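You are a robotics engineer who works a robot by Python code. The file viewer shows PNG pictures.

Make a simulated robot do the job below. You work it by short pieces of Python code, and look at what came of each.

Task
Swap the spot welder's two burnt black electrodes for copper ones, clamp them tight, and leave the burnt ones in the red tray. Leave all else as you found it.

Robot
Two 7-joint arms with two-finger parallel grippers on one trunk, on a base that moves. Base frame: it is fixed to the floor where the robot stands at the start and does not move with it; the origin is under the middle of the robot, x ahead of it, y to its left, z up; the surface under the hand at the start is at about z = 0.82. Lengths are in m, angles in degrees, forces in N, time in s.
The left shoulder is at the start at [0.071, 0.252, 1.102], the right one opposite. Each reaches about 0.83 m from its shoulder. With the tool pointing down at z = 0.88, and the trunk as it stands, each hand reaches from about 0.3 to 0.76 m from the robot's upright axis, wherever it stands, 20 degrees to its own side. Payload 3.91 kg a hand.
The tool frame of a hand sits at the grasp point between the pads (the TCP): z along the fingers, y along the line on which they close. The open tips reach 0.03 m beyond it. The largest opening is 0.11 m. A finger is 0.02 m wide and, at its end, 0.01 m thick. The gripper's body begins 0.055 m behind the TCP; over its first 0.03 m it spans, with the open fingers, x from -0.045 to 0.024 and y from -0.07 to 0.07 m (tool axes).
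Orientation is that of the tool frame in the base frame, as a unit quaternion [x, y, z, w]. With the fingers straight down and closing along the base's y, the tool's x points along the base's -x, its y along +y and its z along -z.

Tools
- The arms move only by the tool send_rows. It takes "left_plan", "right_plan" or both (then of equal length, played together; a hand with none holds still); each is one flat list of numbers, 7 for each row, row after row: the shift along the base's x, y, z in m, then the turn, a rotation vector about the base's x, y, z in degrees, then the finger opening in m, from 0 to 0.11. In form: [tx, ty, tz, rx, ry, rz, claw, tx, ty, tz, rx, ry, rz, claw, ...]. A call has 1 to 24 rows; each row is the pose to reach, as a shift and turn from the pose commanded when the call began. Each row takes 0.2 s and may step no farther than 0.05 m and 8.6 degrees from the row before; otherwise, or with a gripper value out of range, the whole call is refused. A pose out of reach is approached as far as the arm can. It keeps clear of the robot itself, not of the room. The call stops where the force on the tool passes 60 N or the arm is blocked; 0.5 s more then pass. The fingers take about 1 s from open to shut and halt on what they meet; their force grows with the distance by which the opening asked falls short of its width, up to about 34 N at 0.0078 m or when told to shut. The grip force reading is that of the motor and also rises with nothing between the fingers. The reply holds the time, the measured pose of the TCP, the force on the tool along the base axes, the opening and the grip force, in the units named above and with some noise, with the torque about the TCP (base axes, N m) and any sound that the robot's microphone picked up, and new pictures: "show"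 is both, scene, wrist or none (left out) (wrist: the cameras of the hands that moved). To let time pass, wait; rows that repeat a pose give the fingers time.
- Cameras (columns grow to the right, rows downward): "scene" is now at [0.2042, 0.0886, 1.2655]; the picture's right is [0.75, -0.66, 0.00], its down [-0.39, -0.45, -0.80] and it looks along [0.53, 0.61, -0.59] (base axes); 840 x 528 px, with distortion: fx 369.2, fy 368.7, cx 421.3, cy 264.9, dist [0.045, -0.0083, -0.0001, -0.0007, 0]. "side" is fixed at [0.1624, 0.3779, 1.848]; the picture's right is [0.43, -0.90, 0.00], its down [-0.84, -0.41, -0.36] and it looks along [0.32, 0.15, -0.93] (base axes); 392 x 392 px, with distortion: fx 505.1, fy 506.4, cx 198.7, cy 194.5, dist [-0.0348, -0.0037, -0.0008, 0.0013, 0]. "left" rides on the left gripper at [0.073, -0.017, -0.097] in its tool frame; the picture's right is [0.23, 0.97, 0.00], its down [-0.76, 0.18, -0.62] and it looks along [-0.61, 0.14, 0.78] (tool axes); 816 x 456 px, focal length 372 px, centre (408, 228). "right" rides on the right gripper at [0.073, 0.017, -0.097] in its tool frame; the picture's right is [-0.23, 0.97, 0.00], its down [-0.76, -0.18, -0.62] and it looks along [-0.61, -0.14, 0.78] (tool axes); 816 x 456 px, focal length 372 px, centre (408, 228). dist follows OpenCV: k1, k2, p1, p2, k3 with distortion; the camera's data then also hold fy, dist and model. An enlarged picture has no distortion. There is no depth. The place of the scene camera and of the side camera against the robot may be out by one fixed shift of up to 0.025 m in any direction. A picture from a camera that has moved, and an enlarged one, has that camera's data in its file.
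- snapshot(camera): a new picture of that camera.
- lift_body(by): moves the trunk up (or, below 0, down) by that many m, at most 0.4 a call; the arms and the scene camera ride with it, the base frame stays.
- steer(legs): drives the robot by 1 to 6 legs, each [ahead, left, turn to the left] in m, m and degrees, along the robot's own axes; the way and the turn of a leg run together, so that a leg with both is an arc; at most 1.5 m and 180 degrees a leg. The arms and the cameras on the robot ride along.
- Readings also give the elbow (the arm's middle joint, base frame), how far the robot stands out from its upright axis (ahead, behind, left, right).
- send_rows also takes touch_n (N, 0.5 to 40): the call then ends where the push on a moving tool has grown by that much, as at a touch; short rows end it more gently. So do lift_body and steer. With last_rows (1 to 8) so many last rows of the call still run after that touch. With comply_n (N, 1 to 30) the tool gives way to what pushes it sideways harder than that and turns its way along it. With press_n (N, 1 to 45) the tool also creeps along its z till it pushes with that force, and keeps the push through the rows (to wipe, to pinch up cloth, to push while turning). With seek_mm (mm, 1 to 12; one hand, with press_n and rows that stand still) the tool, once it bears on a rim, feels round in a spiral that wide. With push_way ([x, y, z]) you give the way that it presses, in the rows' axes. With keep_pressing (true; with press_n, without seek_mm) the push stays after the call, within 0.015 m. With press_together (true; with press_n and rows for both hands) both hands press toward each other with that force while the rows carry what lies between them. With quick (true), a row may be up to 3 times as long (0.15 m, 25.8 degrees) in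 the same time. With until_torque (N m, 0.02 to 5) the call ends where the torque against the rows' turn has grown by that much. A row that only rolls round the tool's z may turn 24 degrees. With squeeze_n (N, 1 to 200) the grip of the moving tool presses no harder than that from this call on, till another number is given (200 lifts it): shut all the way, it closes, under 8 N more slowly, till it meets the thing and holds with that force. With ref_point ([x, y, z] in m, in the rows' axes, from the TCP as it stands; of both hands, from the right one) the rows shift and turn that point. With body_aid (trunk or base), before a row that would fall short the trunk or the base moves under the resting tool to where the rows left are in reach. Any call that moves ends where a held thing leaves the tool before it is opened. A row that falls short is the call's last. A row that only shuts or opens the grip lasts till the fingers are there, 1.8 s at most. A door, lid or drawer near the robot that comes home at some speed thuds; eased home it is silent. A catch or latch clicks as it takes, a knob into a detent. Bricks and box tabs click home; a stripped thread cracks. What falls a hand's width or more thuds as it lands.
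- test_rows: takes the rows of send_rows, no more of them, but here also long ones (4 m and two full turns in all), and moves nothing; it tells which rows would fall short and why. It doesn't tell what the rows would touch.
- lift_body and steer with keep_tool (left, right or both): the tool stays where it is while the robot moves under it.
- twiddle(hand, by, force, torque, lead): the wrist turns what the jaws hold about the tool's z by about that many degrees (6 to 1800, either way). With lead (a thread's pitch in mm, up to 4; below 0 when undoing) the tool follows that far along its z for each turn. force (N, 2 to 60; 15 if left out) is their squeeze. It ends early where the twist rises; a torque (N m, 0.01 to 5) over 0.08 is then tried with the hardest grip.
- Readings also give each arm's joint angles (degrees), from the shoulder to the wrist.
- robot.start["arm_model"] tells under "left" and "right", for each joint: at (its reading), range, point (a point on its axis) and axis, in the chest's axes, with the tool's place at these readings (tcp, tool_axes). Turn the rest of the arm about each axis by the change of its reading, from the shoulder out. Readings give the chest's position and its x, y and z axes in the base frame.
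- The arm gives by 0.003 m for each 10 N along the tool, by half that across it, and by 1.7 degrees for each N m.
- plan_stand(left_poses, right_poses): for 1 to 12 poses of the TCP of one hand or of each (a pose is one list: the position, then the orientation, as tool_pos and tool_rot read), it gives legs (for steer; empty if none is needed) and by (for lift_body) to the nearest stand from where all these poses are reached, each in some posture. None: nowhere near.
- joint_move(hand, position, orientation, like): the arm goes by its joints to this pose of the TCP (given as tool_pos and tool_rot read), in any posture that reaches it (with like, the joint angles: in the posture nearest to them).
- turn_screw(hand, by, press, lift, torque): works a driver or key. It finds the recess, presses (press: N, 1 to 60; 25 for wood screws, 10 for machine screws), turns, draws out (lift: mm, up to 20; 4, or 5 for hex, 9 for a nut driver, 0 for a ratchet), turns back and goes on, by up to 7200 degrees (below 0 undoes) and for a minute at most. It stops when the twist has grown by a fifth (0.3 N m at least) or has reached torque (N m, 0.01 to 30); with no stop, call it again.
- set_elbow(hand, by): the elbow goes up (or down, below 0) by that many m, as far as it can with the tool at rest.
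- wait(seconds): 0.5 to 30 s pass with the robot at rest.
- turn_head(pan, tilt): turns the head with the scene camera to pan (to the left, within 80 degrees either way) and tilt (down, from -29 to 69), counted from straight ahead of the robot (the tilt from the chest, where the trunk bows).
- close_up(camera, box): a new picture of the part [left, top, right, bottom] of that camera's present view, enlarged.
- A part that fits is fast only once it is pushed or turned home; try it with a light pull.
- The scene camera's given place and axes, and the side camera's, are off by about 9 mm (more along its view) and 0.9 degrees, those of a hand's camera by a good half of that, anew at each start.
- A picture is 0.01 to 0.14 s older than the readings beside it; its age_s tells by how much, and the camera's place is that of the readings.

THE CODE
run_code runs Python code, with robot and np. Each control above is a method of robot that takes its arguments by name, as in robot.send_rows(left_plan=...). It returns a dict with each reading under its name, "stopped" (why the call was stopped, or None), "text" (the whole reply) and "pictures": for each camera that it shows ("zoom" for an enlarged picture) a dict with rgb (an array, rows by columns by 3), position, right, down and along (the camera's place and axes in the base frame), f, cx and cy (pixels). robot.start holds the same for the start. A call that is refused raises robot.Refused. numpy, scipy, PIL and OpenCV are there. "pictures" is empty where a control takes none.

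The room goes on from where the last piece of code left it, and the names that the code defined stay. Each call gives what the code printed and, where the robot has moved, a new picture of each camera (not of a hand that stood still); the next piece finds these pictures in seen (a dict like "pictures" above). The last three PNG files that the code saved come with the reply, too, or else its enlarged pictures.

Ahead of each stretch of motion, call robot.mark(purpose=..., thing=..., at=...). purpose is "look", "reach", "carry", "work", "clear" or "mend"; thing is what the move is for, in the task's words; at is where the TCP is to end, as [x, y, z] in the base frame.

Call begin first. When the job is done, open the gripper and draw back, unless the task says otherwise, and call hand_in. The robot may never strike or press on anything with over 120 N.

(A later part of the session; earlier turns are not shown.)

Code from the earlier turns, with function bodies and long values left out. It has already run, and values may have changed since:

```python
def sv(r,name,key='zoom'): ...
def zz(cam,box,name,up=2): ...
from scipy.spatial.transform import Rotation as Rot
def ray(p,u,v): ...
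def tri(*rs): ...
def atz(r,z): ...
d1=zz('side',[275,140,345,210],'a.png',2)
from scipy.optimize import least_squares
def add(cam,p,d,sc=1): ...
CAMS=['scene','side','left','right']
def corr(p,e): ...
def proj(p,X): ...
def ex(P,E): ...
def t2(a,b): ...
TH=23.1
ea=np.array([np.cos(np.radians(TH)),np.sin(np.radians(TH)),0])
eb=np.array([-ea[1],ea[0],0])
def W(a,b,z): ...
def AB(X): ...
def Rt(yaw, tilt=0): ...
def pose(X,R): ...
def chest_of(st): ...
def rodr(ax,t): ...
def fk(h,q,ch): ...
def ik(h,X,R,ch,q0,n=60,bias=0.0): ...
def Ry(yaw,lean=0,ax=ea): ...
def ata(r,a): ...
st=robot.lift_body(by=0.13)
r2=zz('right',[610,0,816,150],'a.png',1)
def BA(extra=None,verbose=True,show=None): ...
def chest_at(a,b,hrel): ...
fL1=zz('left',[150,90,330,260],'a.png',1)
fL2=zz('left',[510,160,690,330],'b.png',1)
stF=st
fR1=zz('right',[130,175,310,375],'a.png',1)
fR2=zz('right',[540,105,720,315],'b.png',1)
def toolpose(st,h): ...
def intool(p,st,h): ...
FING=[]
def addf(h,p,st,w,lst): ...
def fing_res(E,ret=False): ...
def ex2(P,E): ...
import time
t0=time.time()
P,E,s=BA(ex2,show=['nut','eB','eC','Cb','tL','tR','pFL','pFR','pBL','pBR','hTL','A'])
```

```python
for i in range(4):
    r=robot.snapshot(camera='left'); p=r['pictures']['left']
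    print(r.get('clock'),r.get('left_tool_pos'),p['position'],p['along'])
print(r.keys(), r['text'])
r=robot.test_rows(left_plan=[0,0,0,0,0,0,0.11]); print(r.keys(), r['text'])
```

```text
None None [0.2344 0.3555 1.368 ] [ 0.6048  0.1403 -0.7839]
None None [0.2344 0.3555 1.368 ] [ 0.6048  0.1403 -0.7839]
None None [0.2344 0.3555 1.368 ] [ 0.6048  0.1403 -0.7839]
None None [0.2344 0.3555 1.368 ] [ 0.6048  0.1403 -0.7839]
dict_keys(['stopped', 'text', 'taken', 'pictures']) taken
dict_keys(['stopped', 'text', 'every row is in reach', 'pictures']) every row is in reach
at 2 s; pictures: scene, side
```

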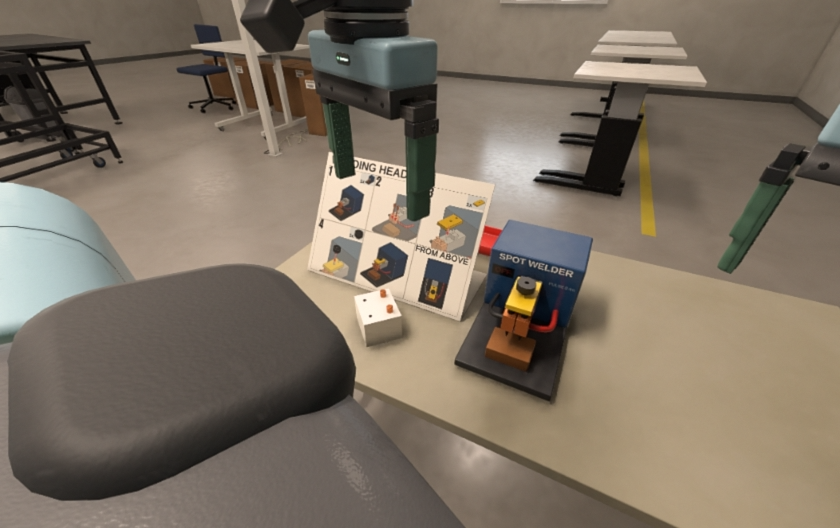

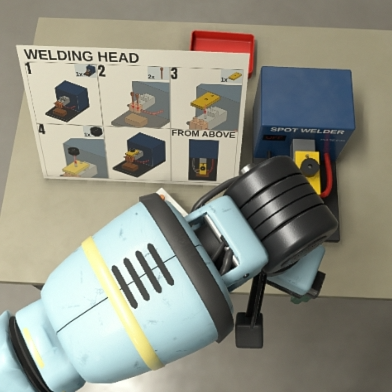

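```python
LOG=[]
def log(st):
    LOG.append({k:v for k,v in st.items() if k!='pictures'}|{'cams':{c:{k:v for k,v in p.items() if k!='rgb'} for c,p in st.get('pictures',{}).items()}})
log(robot.start); log(dict(stF,pictures={'left':fL1,'right':fR1}))
d=W(0.355,0.015,0)[:2]-np.array([0.0006,-0.002]); th=np.radians(61.0)
v=Rot.from_euler('z',-th/2).apply([d[0],d[1],0])*(th/2)/np.sin(th/2)
print(v)
robot.mark(purpose='reach',thing='spot welder (take the working stand)',at=[float(x) for x in W(0.355,0.015,0)+Rot.from_euler('z',th).apply([0.3056,0.3729,1.269])])
st=robot.steer(legs=[[float(v[0]),float(v[1]),61.0]])
print(st['text']); x=st['robot x, y, heading']; print(AB([x[0],x[1],0]),x[2]-TH)
if not st['stopped']:
    st=robot.turn_head(pan=-22,tilt=52); print(st['text'])
```

```text
[ 0.3718 -0.0302  0.    ]
clock: 5.6
left_tool_pos: [0.1302, 0.6027, 1.2717]
left_tool_rot: [-0.518, 0.855, 0.0, 0.001]
left_contact_force: [-1.0, 0.5, 0.5]
left_ft_torque: [-0.03, 0.0, 0.01]
left_gripper_width: 0.11
left_grip_force: 0.1
left_joint angles: [15.0, 124.1, 18.1, 118.8, 130.0, -90.3, 33.4]
left_elbow: [-0.1282, 0.4362, 1.4423]
right_tool_pos: [0.4879, 0.595, 1.2517]
right_tool_rot: [-0.519, 0.855, 0.0, 0.001]
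right_contact_force: [-0.1, -0.3, -0.6]
right_ft_torque: [-0.01, 0.01, 0.0]
right_gripper_width: 0.1103
right_grip_force: 0.1
right_joint angles: [116.1, -2.4, -74.5, 64.4, -82.8, 109.4, -110.0]
right_elbow: [0.6601, 0.3617, 1.3361]
trunk travel left (down, up): [-0.497, 0.018]
robot x, y, heading: [0.321, 0.159, 62.3]
stands out: [0.511, 0.28, 0.603, 0.31]
chest position: [0.3181, 0.159, 1.2476]
chest axes: [[0.4534, 0.8689, -0.1986], [-0.8865, 0.4626, 0.0001], [0.092, 0.176, 0.9801]]
head pan, tilt: [48.9, 36.5]
[0.3576 0.0203 0.    ] 39.199999999999996
clock: 7.5
left_tool_pos: [0.1299, 0.6026, 1.2719]
left_tool_rot: [-0.518, 0.855, 0.0, 0.001]
left_contact_force: [-1.1, 0.4, -0.6]
left_ft_torque: [0.0, 0.03, -0.01]
left_gripper_width: 0.11
left_grip_force: 0.0
left_joint angles: [15.0, 124.1, 18.1, 118.8, 130.0, -90.3, 33.4]
left_elbow: [-0.1282, 0.4362, 1.4423]
right_tool_pos: [0.4876, 0.595, 1.2519]
right_tool_rot: [-0.519, 0.855, 0.0, 0.002]
right_contact_force: [0.0, 0.1, 1.3]
right_ft_torque: [-0.02, -0.03, -0.01]
right_gripper_width: 0.1103
right_grip_force: 0.0
right_joint angles: [116.1, -2.4, -74.5, 64.4, -82.8, 109.4, -110.0]
right_elbow: [0.6623, 0.3614, 1.3369]
trunk travel left (down, up): [-0.497, 0.018]
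robot x, y, heading: [0.321, 0.1592, 62.4]
stands out: [0.51, 0.28, 0.604, 0.31]
chest position: [0.3179, 0.159, 1.2476]
chest axes: [[0.4532, 0.869, -0.1983], [-0.8867, 0.4624, 0.0], [0.0917, 0.1759, 0.9801]]
head pan, tilt: [-21.9, 52.1]
at 7 s; pictures: scene, right, left, side
```

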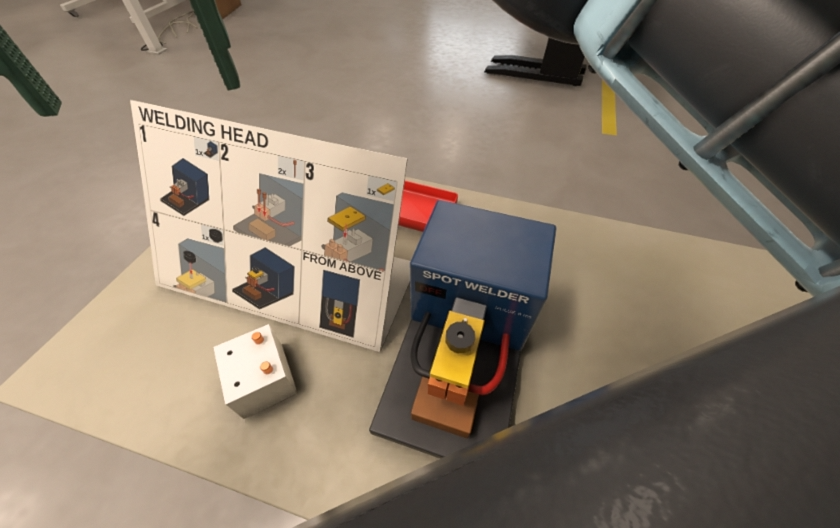

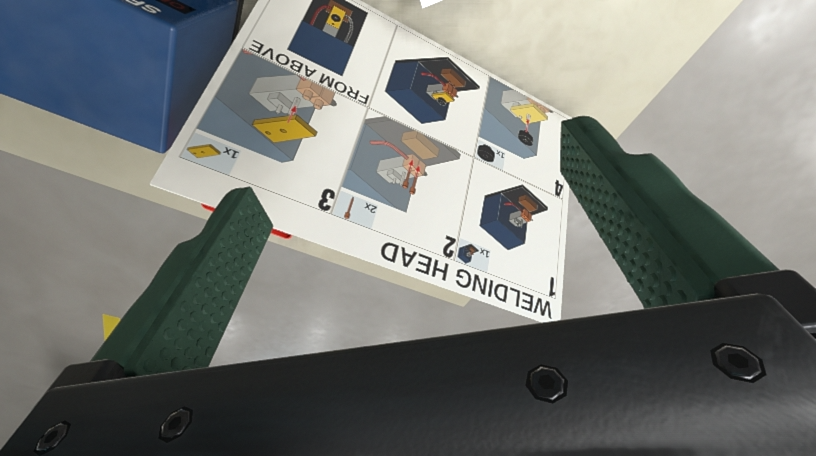

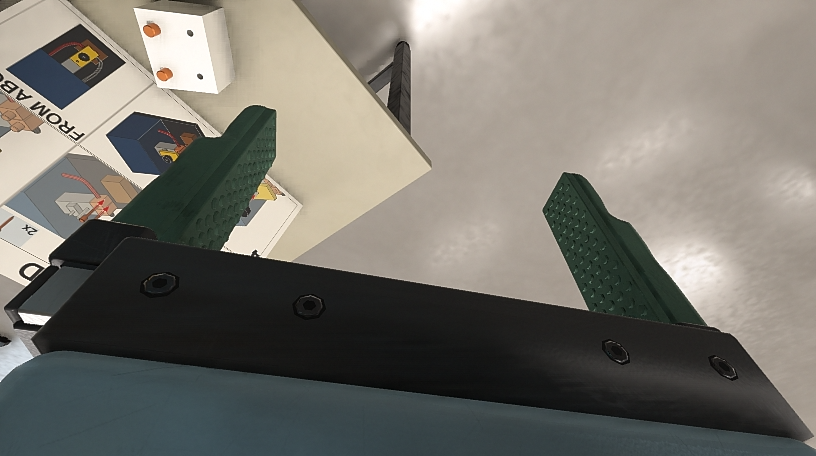

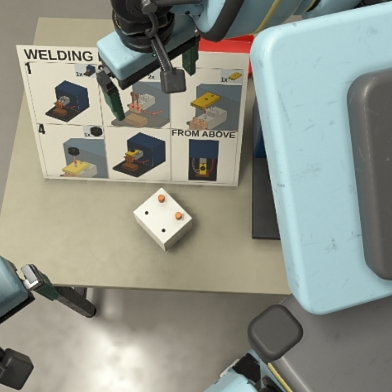

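```python
log(dict(st,pictures=seen))
s6=zz('scene',[405,305,515,410],'a.png',1)
s7=zz('scene',[200,320,310,422],'b.png',1)
l5=zz('left',[120,0,250,100],'c.png',1)
for p,c,ns in ((s6,'scene',['nut','pFL','pFR','pBL','pBR','hTL','hTR']),(s7,'scene',['A','B','C','D','Db','Cb','hA','hD','eB','eC']),(l5,'left',['A','B','C','D','hA','hD','eB','eC'])):
    print({n:tuple(np.round(proj(corr(p,E[c]),P[n])).astype(int).tolist()) for n in ns})
```

```text
{'nut': (422, 139), 'pFL': (269, 335), 'pFR': (459, 394), 'pBL': (367, 22), 'pBR': (538, 69), 'hTL': (260, 385), 'hTR': (449, 444)}
{'A': (209, 134), 'B': (485, 18), 'C': (573, 284), 'D': (273, 424), 'Db': (365, 500), 'Cb': (634, 369), 'hA': (290, 163), 'hD': (330, 322), 'eB': (422, 75), 'eC': (468, 229)}
{'A': (562, 437), 'B': (289, 408), 'C': (180, 47), 'D': (490, 85), 'hA': (482, 360), 'hD': (437, 162), 'eB': (306, 359), 'eC': (247, 155)}
at 7 s; pictures: a.png, b.png, c.png
```

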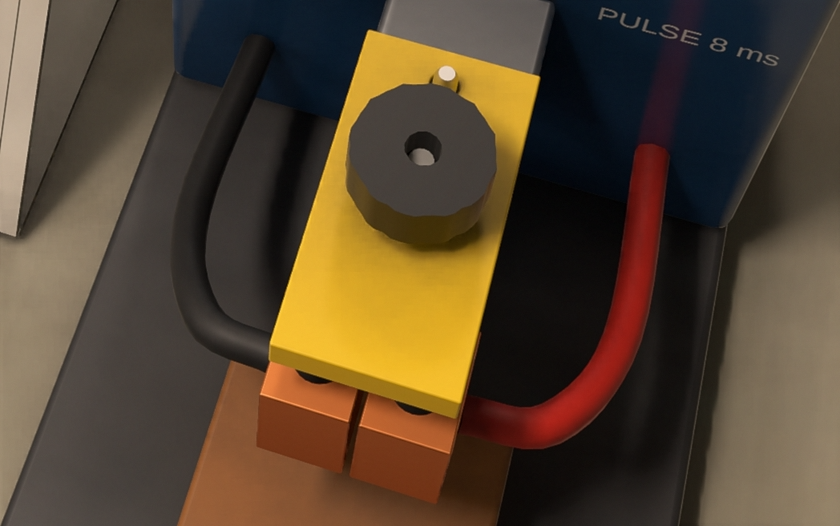

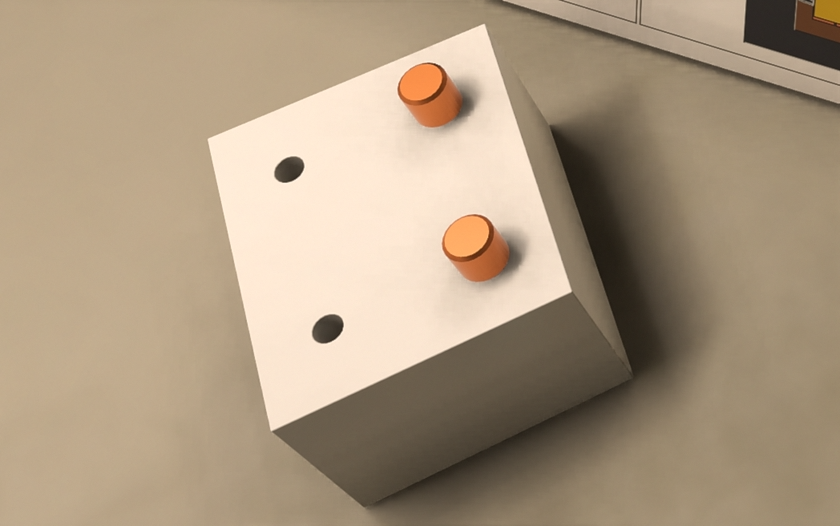

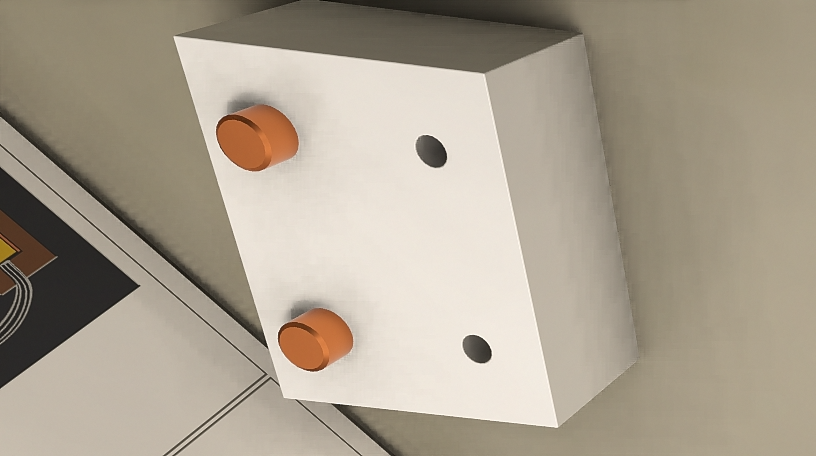

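```python
add('scene',s6,dict(nut=(423,149),pFL=(271,345),pFR=(461,404),pBL=(369,30),pBR=(540,77),hTL=(260,394),hTR=(450,453),hBL=(256,445),hBR=(435,504),pin=(446.5,74)))
add('scene',s7,dict(A=(208,139),B=(485,24),C=(571,292),D=(272,431),Db=(365,507),Cb=(633,376),hA=(289,169),hD=(328,328),eB=(422,81),eC=(467,236)))
add('left',l5,dict(A=(557,428),B=(284,398),C=(174,37),D=(485,73),Db=(583,34),hA=(477,349),hD=(431,151),eB=(301,347),eC=(241,143)))
add('side',d1,dict(pin=(366,167)),2); add('right',r2,dict(pin=(591,374)))
def camtool(h):
    L=[intool(l['cams'][h],l,h) for l in LOG if h in l['cams']]
    return {k:np.mean([l[k] for l in L],0) for k in ('position','right','down','along')},np.array([l['position'] for l in L])
def refresh():
    for f in FING: f[1].update(camtool(f[0])[0])
refresh(); print(camtool('left')[1],camtool('right')[1])
P,E,s=BA(ex2,show=['nut','pin','eB','eC','Cb','tL','tR','pFL','pFR','pBL','pBR','hTL','A'])
def rel(h,X,R,w,st_=None):
    t,R0_=toolpose(st_ or st,h); return [float(v) for v in list(X-t)+list((R*R0_.inv()).as_rotvec(degrees=True))+[w]]
for h,X,R in (('right',W(.68,.092,1.06),Ry(-45)),('right',W(.68,.092,1.06),Ry(0)),('left',W(.66,.092,1.06),Ry(0)),('left',W(.5,.3,1.1),Ry(0))):
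    print(h,robot.test_rows(**{h+'_plan':rel(h,X,R,0.06)})['text'])
```

```text
[[ 0.0734 -0.0162 -0.0976]
 [ 0.0716 -0.0174 -0.0985]
 [ 0.073  -0.0175 -0.0973]] [[ 0.0723  0.0179 -0.0995]
 [ 0.072   0.0168 -0.0978]
 [ 0.0716  0.0166 -0.0961]]
cost 36.9 363 worst left ('Cb', 186.0, 213.0) 1.7
scene [-0.0026  0.0113  0.0132] [ 0.4188  0.2786 -0.2629] sd [0.0014 0.0018 0.0015]
side [0.0083 0.0033 0.0131] [-0.2026 -0.045   0.1897] sd [0.0038 0.0038 0.0025]
left [-0.0045  0.0052 -0.0019] [ 0.0987 -0.3174  0.0947] sd [0.0005 0.0012 0.0016]
right [ 0.002  -0.0022  0.0079] [ 0.2437 -0.1894 -0.2993] sd [0.0005 0.0012 0.0016]
A ab [0.6132 0.4202 0.8888] [0.0011 0.0011 0.0019]
Cb ab [0.6055 0.3041 0.826 ] [0.0011 0.001  0.002 ]
eB ab [0.6411 0.366  0.9029] [0.0011 0.0011 0.0019]
eC ab [0.6064 0.3303 0.903 ] [0.0011 0.001  0.0019]
hTL ab [0.6308 0.1138 0.9488] [0.0011 0.0008 0.0018]
nut ab [0.679  0.091  0.9948] [0.0012 0.0009 0.0019]
pBL ab [0.7185 0.1127 0.9728] [0.0012 0.001  0.0018]
pBR ab [0.7185 0.0692 0.9728] [0.0013 0.0009 0.0018]
pFL ab [0.6333 0.1128 0.9729] [0.0011 0.0008 0.0018]
pFR ab [0.6332 0.0694 0.9728] [0.0011 0.0008 0.0018]
pin ab [0.7092 0.091  0.9784] [0.0013 0.0009 0.0019]
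tL ab [0.6435 0.1033 0.8888] [0.0013 0.001  0.0019]
tR ab [0.6434 0.0791 0.8888] [0.0013 0.001  0.0019]
right every row is in reach
right every row is in reach
left left hand would fall short: row 1 (row 1: joint 2 at its end (1 is at the shoulder); short by 0.259 m and 18.0 degrees; another posture of the arm reaches the last pose; with body_aid the robot looks for a place from which the rows are in reach)
left every row is in reach
at 7 s; pictures: scene, side
```

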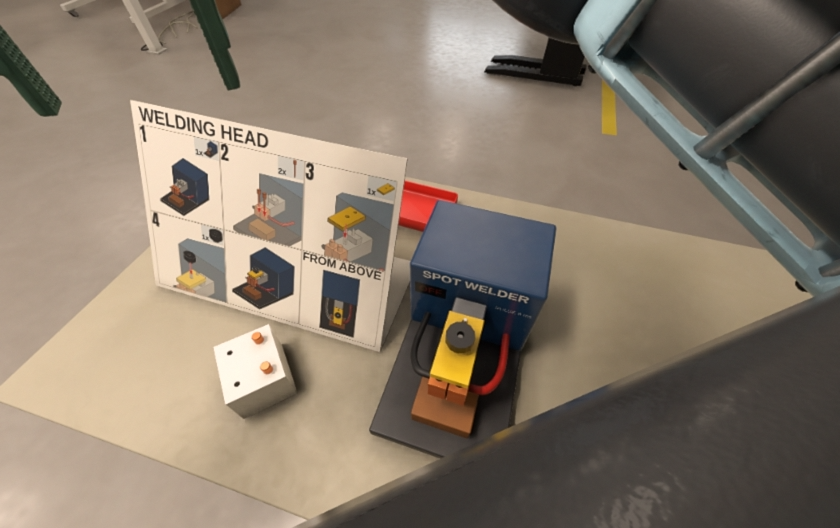

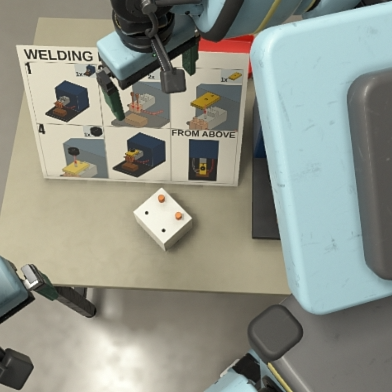

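```python
from scipy.spatial.transform import Slerp
from scipy.ndimage import gaussian_filter1d
WID={'left':0.11,'right':0.11}
def dense(h,wps,blend=0.02):
    t,R0_=toolpose(st,h)
    Xs=[t]+[np.array(w[0]) for w in wps]; Rs=[R0_]+[w[1] for w in wps]; Ws=[WID[h]]+[w[2] for w in wps]
    L=[max(np.linalg.norm(Xs[i+1]-Xs[i]),np.degrees((Rs[i+1]*Rs[i].inv()).magnitude())*0.05/8.6,1e-4) for i in range(len(wps))]
    s=np.r_[0,np.cumsum(L)]; N=400; u=np.linspace(0,s[-1],N)
    X=np.array([np.interp(u,s,np.array(Xs)[:,k]) for k in range(3)]).T
    Q=Slerp(s,Rot.concatenate(Rs))(u).as_quat()
    for i in range(1,N):
        if Q[i]@Q[i-1]<0: Q[i]*=-1
    Wd=np.interp(u,s,Ws)
    if len(wps)>1 and blend>0:
        sg=blend/(s[-1]/N); pad=int(4*sg)+1
        sm=lambda A:gaussian_filter1d(np.pad(A,((pad,pad),(0,0)),mode='reflect',reflect_type='odd'),sg,axis=0)[pad:-pad]
        X=sm(X);Q=sm(Q)
    return u,X,Q,Wd
def rows(h,wps,step=0.045,blend=0.02,n=None):
    t,R0_=toolpose(st,h); u,X,Q,Wd=dense(h,wps,blend)
    k=n or max(2,int(np.ceil(u[-1]/step)))
    while True:
        v=np.minimum(1,np.minimum(np.arange(1,k+1)/2.5,np.arange(k,0,-1)/3.0))
        if n or u[-1]*v.max()/v.sum()<=step: break
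        k+=1
    ss=np.cumsum(v)/v.sum()*u[-1]; out=[]
    for s_ in ss:
        x=np.array([np.interp(s_,u,X[:,j]) for j in range(3)]);q=Rot.from_quat([np.interp(s_,u,Q[:,j]) for j in range(4)])
        out.append(rel(h,x,q,float(np.interp(s_,u,Wd))))
    return out
def flat(r): return [float(v) for row in r for v in row]
def yawof(R):
    x=R.apply([-1,0,0]); return np.degrees(np.arctan2(x@eb,x@ea))
def rep(h):
    t,R=toolpose(st,h)
    print(h,'t',st['clock'],'stop',st['stopped'],'| ab',AB(t),'yaw %.1f'%yawof(R),'z',AB(R.apply([0,0,1])),'F',AB(st[h+'_contact_force']).round(1),'T',AB(st[h+'_ft_torque']).round(2),'w',st[h+'_gripper_width'],'g',st[h+'_grip_force'],'q',st[h+'_joint angles'],'elb',AB(st[h+'_elbow']))
    ex_={k:v for k,v in st.items() if k not in robot.start}
    if ex_: print(ex_)
def send(h,r,**kw):
    global st
    st=robot.send_rows(**{h+'_plan':flat(r)},**kw); WID[h]=r[-1][6]; rep(h); return st
def go(h,wps,step=0.045,blend=0.02,**kw):
    r=rows(h,wps,step,blend); assert len(r)<=24,len(r)
    tx=robot.test_rows(**{h+'_plan':flat(r)})['text']
    assert 'every row is in reach' in tx,tx
    return send(h,r,**kw)
def mark(p,t,X): robot.mark(purpose=p,thing=t,at=[float(v) for v in X])
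def snap(h):
    p=robot.snapshot(camera=h)['pictures'][h]; log(dict(st,pictures={h:p})); return p
X=W(0.679,0.091,1.045)
mark('reach','clamp nut',W(0.679,0.091,1.013))
go('right',[(W(0.679,0.105,1.10),Ry(-35),0.055),(X,Ry(-45),0.05)])
p=snap('right'); print(intool(p,st,'right')['position'])
```

```text
right t 10.4 stop None | ab [0.6788 0.092  1.0453] yaw -44.9 z [ 0.0017  0.0061 -1.    ] F [ 0.3 -0.1  0.4] T [-0.    0.02 -0.02] w 0.0507 g 0.1 q [108.8, 43.1, -99.8, 136.9, -90.0, 82.6, -2.4] elb [ 0.8624 -0.1539  1.274 ]
{"right joints allow a turn about the tool's z of": [170.0, -170.0]}
[ 0.0714  0.017  -0.0966]
at 10 s; pictures: scene, right, side
```

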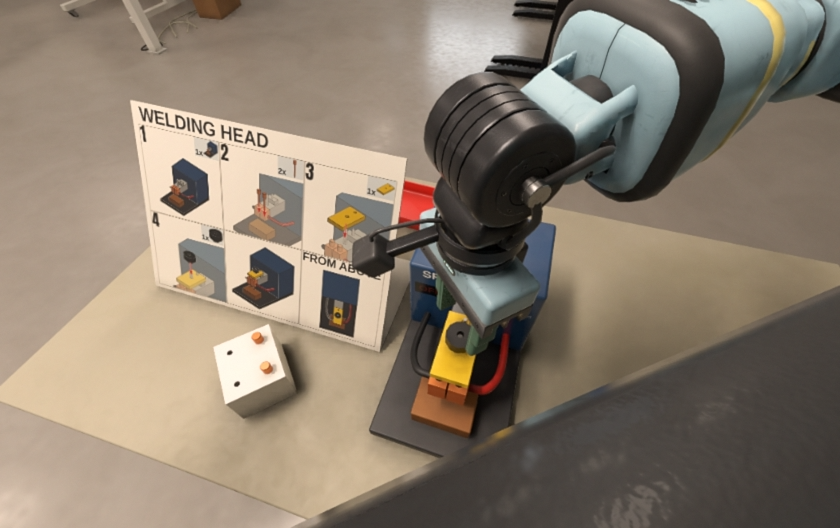

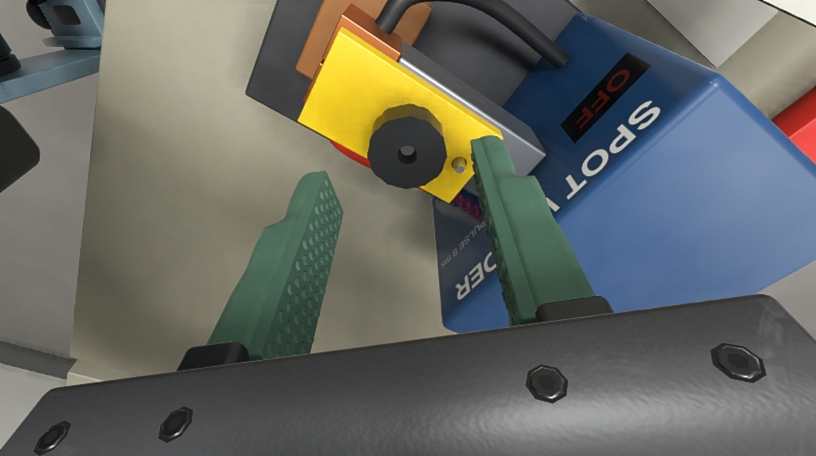

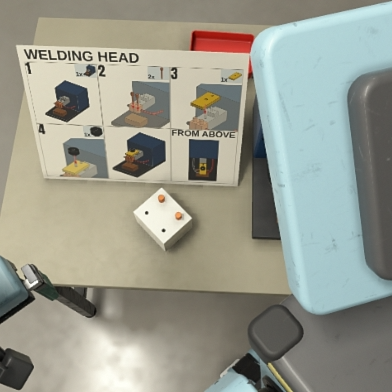

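```python
r3=zz('right',[285,15,520,225],'a.png',2)
s8=zz('scene',[415,290,515,385],'b.png',1)
st3=st
```

```text
at 10 s; pictures: a.png, b.png
```

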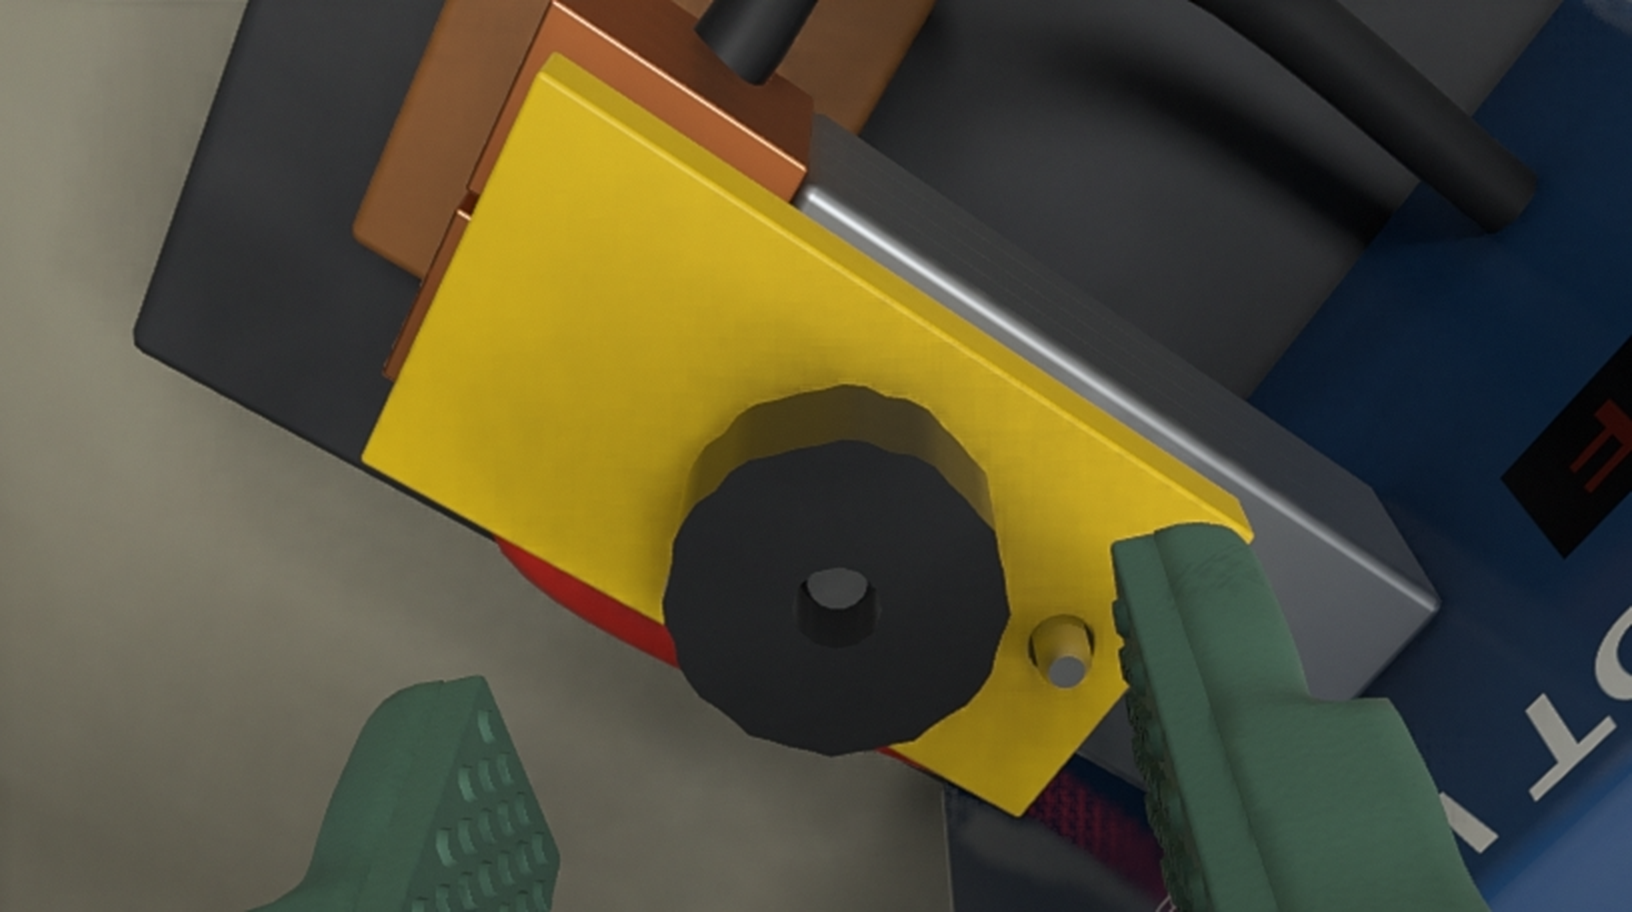

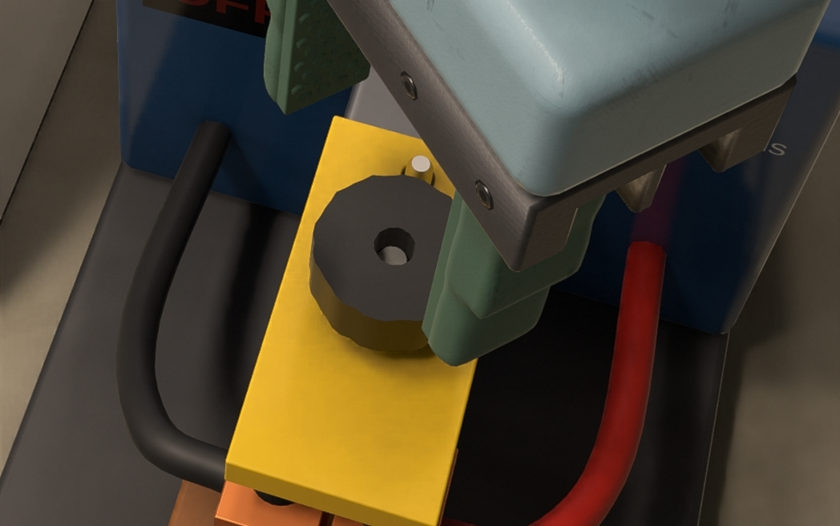

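```python
o3=dict(pFL=(541,73),pFR=(362,460),pBR=(1019,817),pBL=(1254,537),nut=(837,606),pin=(1067,670))
add('right',r3,o3,2)
addf('right',r3,st3,0.0507,[(1,-1,484/2,676/2),(-1,-1,561/2,862/2),(1,1,1111/2,543/2)])
import inspect
refresh()
def fromtool(h,p,st):
    t,R=toolpose(st,h); c=camtool(h)[0]; q={k:v for k,v in p.items() if k!='rgb'}
    q['position']=t+R.apply(c['position'])
    for k in ('right','down','along'): q[k]=R.apply(c[k])
    return corr(q,E[h])
def loc(h,p,st,obs,sc=1):
    c=fromtool(h,p,st); c0=np.mean([P[n] for n in obs],0)
    def f(x): return np.concatenate([(proj(c,c0+Rot.from_rotvec(x[3:]).apply(P[n]-c0)+x[:3])-np.array(uv)/sc)/1.0 for n,uv in obs.items()]+[np.degrees(x[3:])/0.15,x[:3]/0.003])
    s=least_squares(f,np.zeros(6),x_scale=0.01); print('loc offset ab',AB(s.x[:3]),'rot',np.degrees(s.x[3:]),'res',np.abs(s.fun).max().round(1)); return s.x[:3]
loc('right',r3,st3,o3,2)
P,E,s=BA(ex2,show=['nut','pin','eB','eC','Cb','pFL','pBL'])
print(fing_res(E,True))
off=loc('right',r3,st3,o3,2); print('nut',AB(P['nut']+off))
t,R=toolpose(st3,'right'); g=fing_res(E,True)[0]; c=corr(s8,E['scene'])
print(proj(c,t+R.apply([g[0],0.0507/2+g[1],g[2]])-off),proj(c,t+R.apply([-g[0],0.0507/2+g[1],g[2]])-off),proj(c,P['nut']),proj(c,P['pin']))
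```

```text
loc offset ab [ 0.0024 -0.     -0.0016] rot [ 0.0116 -0.0424  0.0515] res 0.9
cost 41.9 387 worst left ('Cb', 186.0, 213.0) 1.8
scene [-0.0014  0.01    0.0131] [ 0.377   0.2427 -0.2536] sd [0.0013 0.0018 0.0015]
side [0.0082 0.001  0.0107] [-0.2461 -0.0489  0.1886] sd [0.0037 0.0037 0.0023]
left [-0.0045  0.0061 -0.0023] [ 0.0512 -0.2926  0.0808] sd [0.0004 0.0013 0.0016]
right [ 0.0026 -0.0012  0.0066] [ 0.1655 -0.4092 -0.2675] sd [0.0004 0.0012 0.0016]
Cb ab [0.6073 0.3045 0.8249] [0.0008 0.0006 0.002 ]
eB ab [0.643  0.3666 0.9021] [0.0008 0.0007 0.002 ]
eC ab [0.6082 0.3308 0.9021] [0.0007 0.0006 0.002 ]
nut ab [0.6811 0.0906 0.9943] [0.0007 0.0005 0.0019]
pBL ab [0.7208 0.1123 0.9722] [0.0007 0.0005 0.0019]
pFL ab [0.6354 0.1124 0.9723] [0.0006 0.0005 0.0019]
pin ab [0.7113 0.0906 0.9779] [0.0007 0.0005 0.002 ]
(array([0.0098, 0.0008, 0.0262]), array([-0.2156, -0.2664, -0.3008,  0.2622,  0.1023, -0.3709,  0.3032,
       -0.1352,  0.0796, -0.2632,  0.5485, -0.3598, -0.0231,  0.6465,
       -0.1457,  0.0624,  0.0614, -0.166 ,  0.2734, -0.2616,  0.1545,
        0.1874, -0.2303,  0.767 , -1.892 ]))
loc offset ab [0.0004 0.0001 0.0003] rot [-0.0005 -0.0376 -0.0029] res 0.7
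nut [0.6815 0.0908 0.9946]
[285.7303 111.2059] [369.1823  73.4016] [393.9034 243.342 ] [420.1588 161.2851]
at 10 s; pictures: none, as the robot has not moved
```

```python
NUT=W(0.6815,0.0908,1.009)
mark('reach','clamp nut',NUT)
go('right',[(NUT,Ry(-45),0.042)],step=0.015)
print(AB(toolpose(st,'right')[0]-NUT))
r4=zz('right',[320,100,520,290],'a.png',1); st4=st; log(dict(st,pictures={'right':r4}))
```

```text
right t 11.4 stop None | ab [0.682  0.0895 1.0068] yaw -45.0 z [ 0.0022 -0.0039 -1.    ] F [-0.1 -0.7  0.5] T [ 0.02  0.01 -0.02] w 0.0434 g 0.1 q [104.2, 42.9, -103.2, 135.8, -96.6, 80.9, -2.5] elb [ 0.862  -0.1496  1.2531]
{"right joints allow a turn about the tool's z of": [170.0, -170.0]}
[ 0.0005 -0.0013 -0.0022]
at 11 s; pictures: scene, right, side, a.png
```

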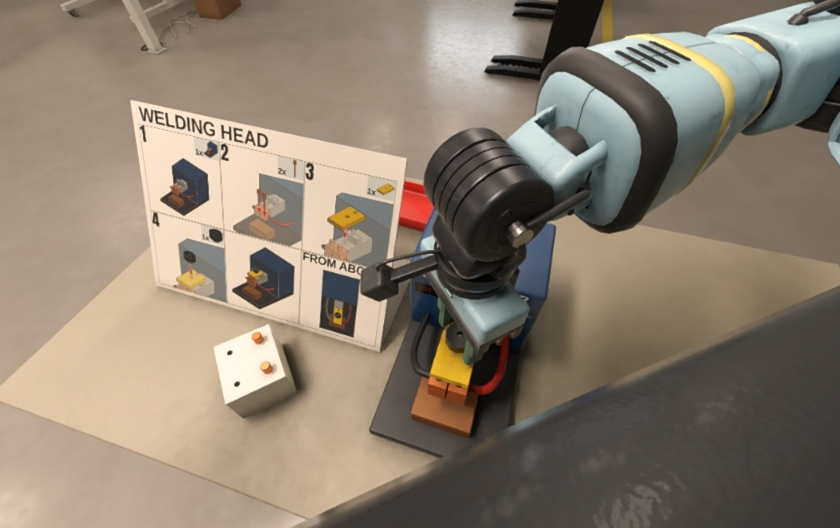

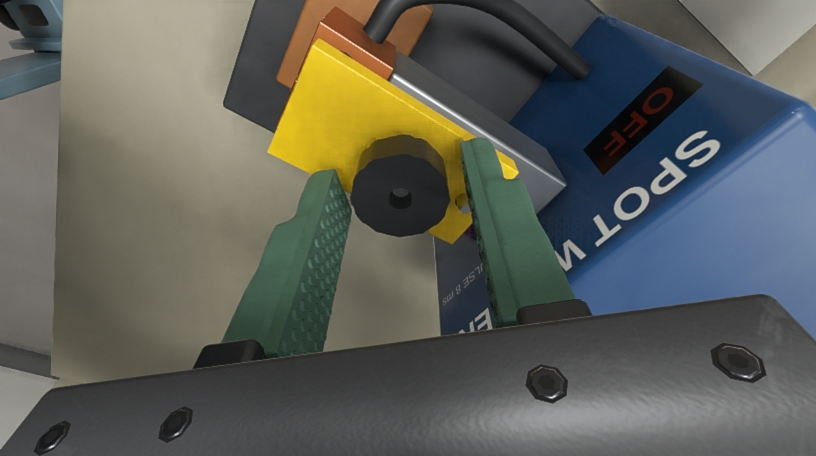

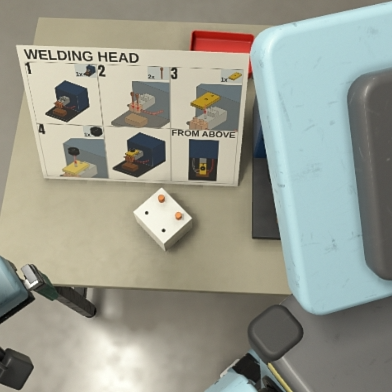

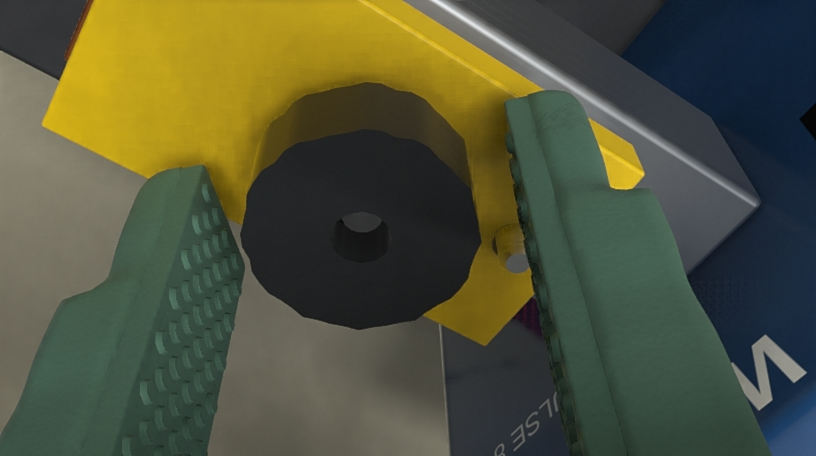

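```python
o4=dict(pFR=(42,124),pBR=(485,346),pBL=(645,174),nut=(361,236),pin=(517,262))
off=loc('right',r4,st4,o4); print('nut',AB(P['nut']+off), 'tcp',AB(toolpose(st4,'right')[0]))
t,R=toolpose(st4,'right'); print('nut in tool',R.inv().apply(P['nut']+off-t))
print(camtool('right')[1])
ch=chest_of(st4); p_,T_,_,_=fk('right',st4['right_joint angles'],ch); print(AB(p_), st4['chest position'],st3['chest position'])
p_,T_,_,_=fk('right',st3['right_joint angles'],chest_of(st3)); print(AB(p_))
print(st['text'])
```

```text
loc offset ab [ 0.0001 -0.0009 -0.0005] rot [ 0.0294 -0.0445 -0.0488] res 1.7
nut [0.6812 0.0897 0.9938] tcp [0.682  0.0895 1.0068]
nut in tool [ 0.0007 -0.0004  0.013 ]
[[ 0.0723  0.0179 -0.0995]
 [ 0.072   0.0168 -0.0978]
 [ 0.0716  0.0166 -0.0961]
 [ 0.0714  0.017  -0.0966]
 [ 0.0727  0.0175 -0.0976]]
[0.6812 0.0898 1.0065] [0.3179, 0.1589, 1.2477] [0.3179, 0.1588, 1.2477]
[0.678  0.0913 1.0444]
clock: 11.4
left_tool_pos: [0.1299, 0.6026, 1.272]
left_tool_rot: [-0.518, 0.855, 0.0, 0.001]
left_contact_force: [-0.1, 0.4, -0.3]
left_ft_torque: [0.0, -0.04, 0.01]
left_gripper_width: 0.11
left_grip_force: 0.0
left_joint angles: [14.9, 124.1, 18.1, 118.8, 129.9, -90.3, 33.4]
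left_elbow: [-0.1282, 0.4362, 1.4423]
right_tool_pos: [0.5922, 0.3499, 1.0068]
right_tool_rot: [0.19, 0.982, -0.001, 0.002]
right_contact_force: [0.2, -0.7, 0.5]
right_ft_torque: [0.01, 0.02, -0.02]
right_gripper_width: 0.0434
right_grip_force: 0.1
right_joint angles: [104.2, 42.9, -103.2, 135.8, -96.6, 80.9, -2.5]
right_elbow: [0.8516, 0.2006, 1.2531]
right joints allow a turn about the tool's z of: [170.0, -170.0]
trunk travel left (down, up): [-0.497, 0.018]
robot x, y, heading: [0.321, 0.1592, 62.4]
stands out: [0.359, 0.28, 0.603, 0.527]
chest position: [0.3179, 0.1589, 1.2477]
chest axes: [[0.4533, 0.8692, -0.1976], [-0.8867, 0.4624, 0.0], [0.0914, 0.1752, 0.9803]]
head pan, tilt: [-21.9, 52.1]
at 11 s; pictures: none, as the robot has not moved
```

```python
def loc2(h,p,obs,sc=1):
    c=corr(p,E[h]); c0=np.mean([P[n] for n in obs],0)
    def f(x): return np.concatenate([(proj(c,c0+Rot.from_rotvec(x[3:]).apply(P[n]-c0)+x[:3])-np.array(uv)/sc)/1.0 for n,uv in obs.items()]+[np.degrees(x[3:])/0.15,x[:3]/0.003])
    s=least_squares(f,np.zeros(6),x_scale=0.01); print('loc2 offset ab',AB(s.x[:3]),'rot',np.degrees(s.x[3:]),'res',np.abs(s.fun).max().round(1)); return s.x[:3]
loc2('right',r3,o3,2);loc2('right',r4,o4)
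def truetool(h,p):
    c=camtool(h)[0]
    orth=lambda q:Rot.from_matrix(np.array([q['right'],q['down'],q['along']]).T)
    R=orth(p)*orth(c).inv(); return np.array(p['position'])-R.apply(c['position']),R
for p in (r3,r4):
    t,R=truetool('right',p); print(AB(t),AB(R.apply([0,0,1])),yawof(R))
for l in LOG:
    if 'right' in l['cams']: q=intool(l['cams']['right'],l,'right'); print(q['position'],q['along'],q['right'])
print(robot.snapshot(camera='left')['pictures']['left']['position'],LOG[2]['cams']['left']['position'])
```

```text
loc2 offset ab [ 0.0004 -0.0002 -0.0007] rot [-0.0077 -0.0224 -0.0067] res 0.6
loc2 offset ab [-0.0002 -0.0003 -0.0004] rot [ 0.0094 -0.0323 -0.0182] res 1.7
[0.6789 0.0914 1.0443] [-0.0001  0.0064 -1.    ] -44.930742719099015
[0.6817 0.0902 1.007 ] [ 0.0016 -0.0049 -1.    ] -44.95779581312562
[ 0.0723  0.0179 -0.0995] [-0.6064 -0.1417  0.7823] [-0.2264  0.9741  0.0009]
[ 0.072   0.0168 -0.0978] [-0.6083 -0.1416  0.781 ] [-0.2269  0.9739 -0.0003]
[ 0.0716  0.0166 -0.0961] [-0.6071 -0.1401  0.7822] [-0.2283  0.9736 -0.0028]
[ 0.0714  0.017  -0.0966] [-0.6057 -0.1429  0.7828] [-0.228   0.9737  0.0014]
[ 0.0727  0.0175 -0.0976] [-0.6072 -0.142   0.7816] [-0.2265  0.974   0.001 ]
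[0.1115 0.5296 1.3692] [0.1115 0.5297 1.3691]
at 11 s; pictures: none, as the robot has not moved
```

```python
mark('work','clamp nut (undo)',W(0.6812,0.0903,1.009))
st=robot.twiddle(hand='right',by=-360,force=20,torque=1.0,lead=-1.5); rep('right'); print(st['text'][:600])
r5=zz('right',[320,100,520,290],'a.png',1); st5=st; log(dict(st,pictures={'right':r5}))
t,R=truetool('right',r5); print(AB(t),yawof(R))
```

```text
right t 29.4 stop None | ab [0.6827 0.0917 1.0095] yaw -45.5 z [-0.0007 -0.0116 -0.9999] F [-0.5  0.   0.9] T [ 0.02  0.02 -0.01] w 0.0491 g 0.0 q [86.3, 43.4, -83.7, 135.5, -100.1, 95.4, -4.0] elb [ 0.8596 -0.1606  1.1785]
{'left_mean force': [0.05, -0.12, -0.02], 'right_mean force': [0.36, 0.14, -1.13], 'fingers rolled': -360.0, 'strokes': 4}
clock: 29.4
left_tool_pos: [0.1298, 0.6026, 1.2718]
left_tool_rot: [-0.518, 0.855, 0.0, 0.001]
left_contact_force: [-0.8, 0.3, -0.2]
left_mean force: [0.05, -0.12, -0.02]
left_ft_torque: [-0.01, 0.0, 0.0]
left_gripper_width: 0.11
left_grip_force: 0.0
left_joint angles: [14.9, 124.1, 18.1, 118.8, 129.9, -90.2, 33.4]
left_elbow: [-0.1282, 0.4362, 1.4423]
right_tool_pos: [0.592, 0.3522, 1.0095]
right_tool_rot: [0.194, 0.981, -0.005, 0.003]
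right_contact_force: [-0.5, -0.2, 0.9]
right_mean force: [0.36, 0.14, -1.13]
right_ft_torque: [0.01, 0.03, -0.01]
right_gripper_width: 0.0491
right_grip_force:
[0.6821 0.0909 1.0096] -45.46880370352192
at 29 s; pictures: scene, right, side, a.png
```

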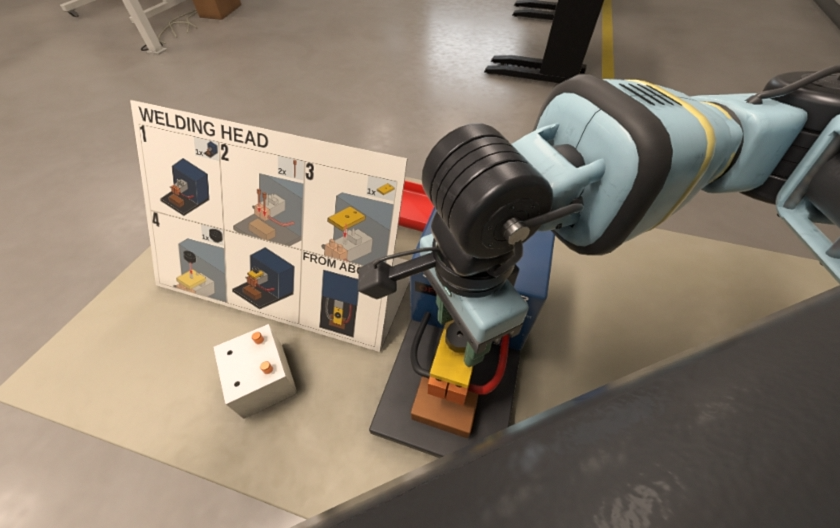

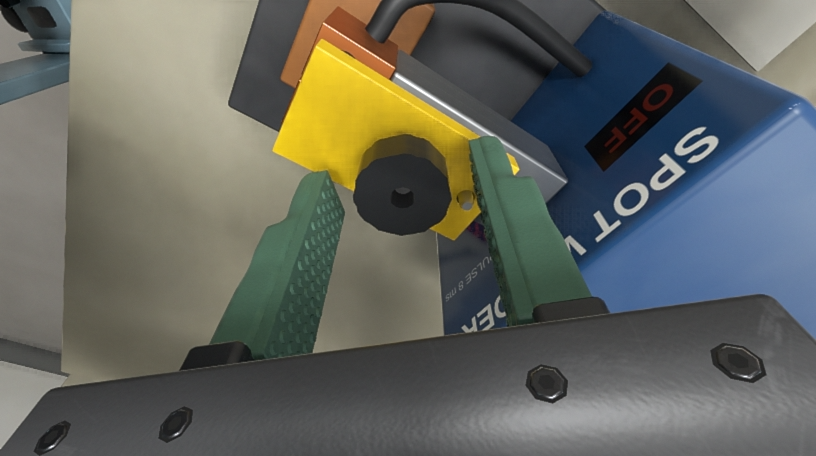

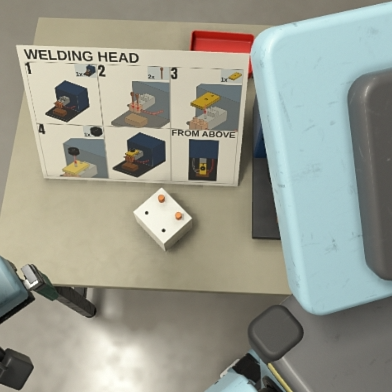

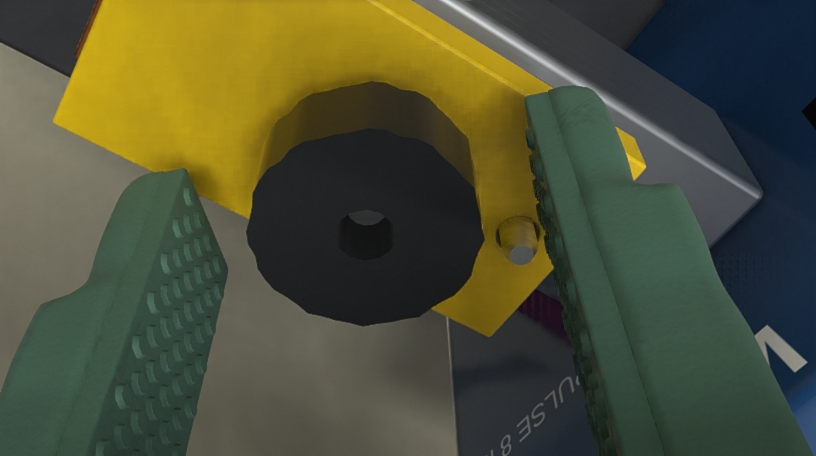

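```python
def zon(r,X):
    o,d=r; k=((X-o)[:2]@d[:2])/(d[:2]@d[:2]); return o+k*d
o5=dict(pFR=(52,121),pBR=(490,337),pBL=(647,166),pin=(521,254))
f4=loc2('right',r4,{k:v for k,v in o4.items() if k!='nut'}); f5=loc2('right',r5,o5)
print(AB(zon(ray(corr(r4,E['right']),361,236),P['nut']+f4)-f4), AB(zon(ray(corr(r5,E['right']),365.5,234),P['nut']+f5)-f5))
sh=0.003*(ea-eb)/2**.5
print('stud',AB(zon(ray(corr(r4,E['right']),361,232.5),P['nut']+f4+sh)-f4), AB(zon(ray(corr(r5,E['right']),366,225.5),P['nut']+f5+sh)-f5))
```

```text
loc2 offset ab [-0.0002 -0.0003 -0.0004] rot [ 0.0373 -0.0331 -0.003 ] res 1.6
loc2 offset ab [0.0007 0.0001 0.    ] rot [0.0032 0.0171 0.0796] res 1.2
[0.6811 0.0906 0.9942] [0.6812 0.0907 0.9955]
stud [0.6825 0.0881 0.989 ] [0.6825 0.0881 0.9891]
at 29 s; pictures: none, as the robot has not moved
```

```python
mark('work','clamp nut (undo)',W(0.6812,0.0903,1.016))
st=robot.twiddle(hand='right',by=-1800,force=15,torque=0.5,lead=-1.3); rep('right')
r6=zz('right',[320,100,520,290],'a.png',1); st6=st; log(dict(st,pictures={'right':r6}))
t,R=truetool('right',r6); print(AB(t),yawof(R))
```

```text
right t 79.4 stop it has come off its thread and is still held | ab [0.6807 0.09   1.0198] yaw 105.1 z [ 0.0062 -0.0132 -0.9999] F [-0.2 -1.5 -0.8] T [-0.   -0.01 -0.01] w 0.0324 g 12.4 q [82.7, 42.6, -77.9, 136.0, -99.9, 100.0, -154.7] elb [ 0.853  -0.1586  1.1662]
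{'fingers rolled': -1230.0, 'strokes': 8}
[0.6821 0.089  1.0193] 105.11103198814267
at 79 s; pictures: scene, right, side, a.png
```

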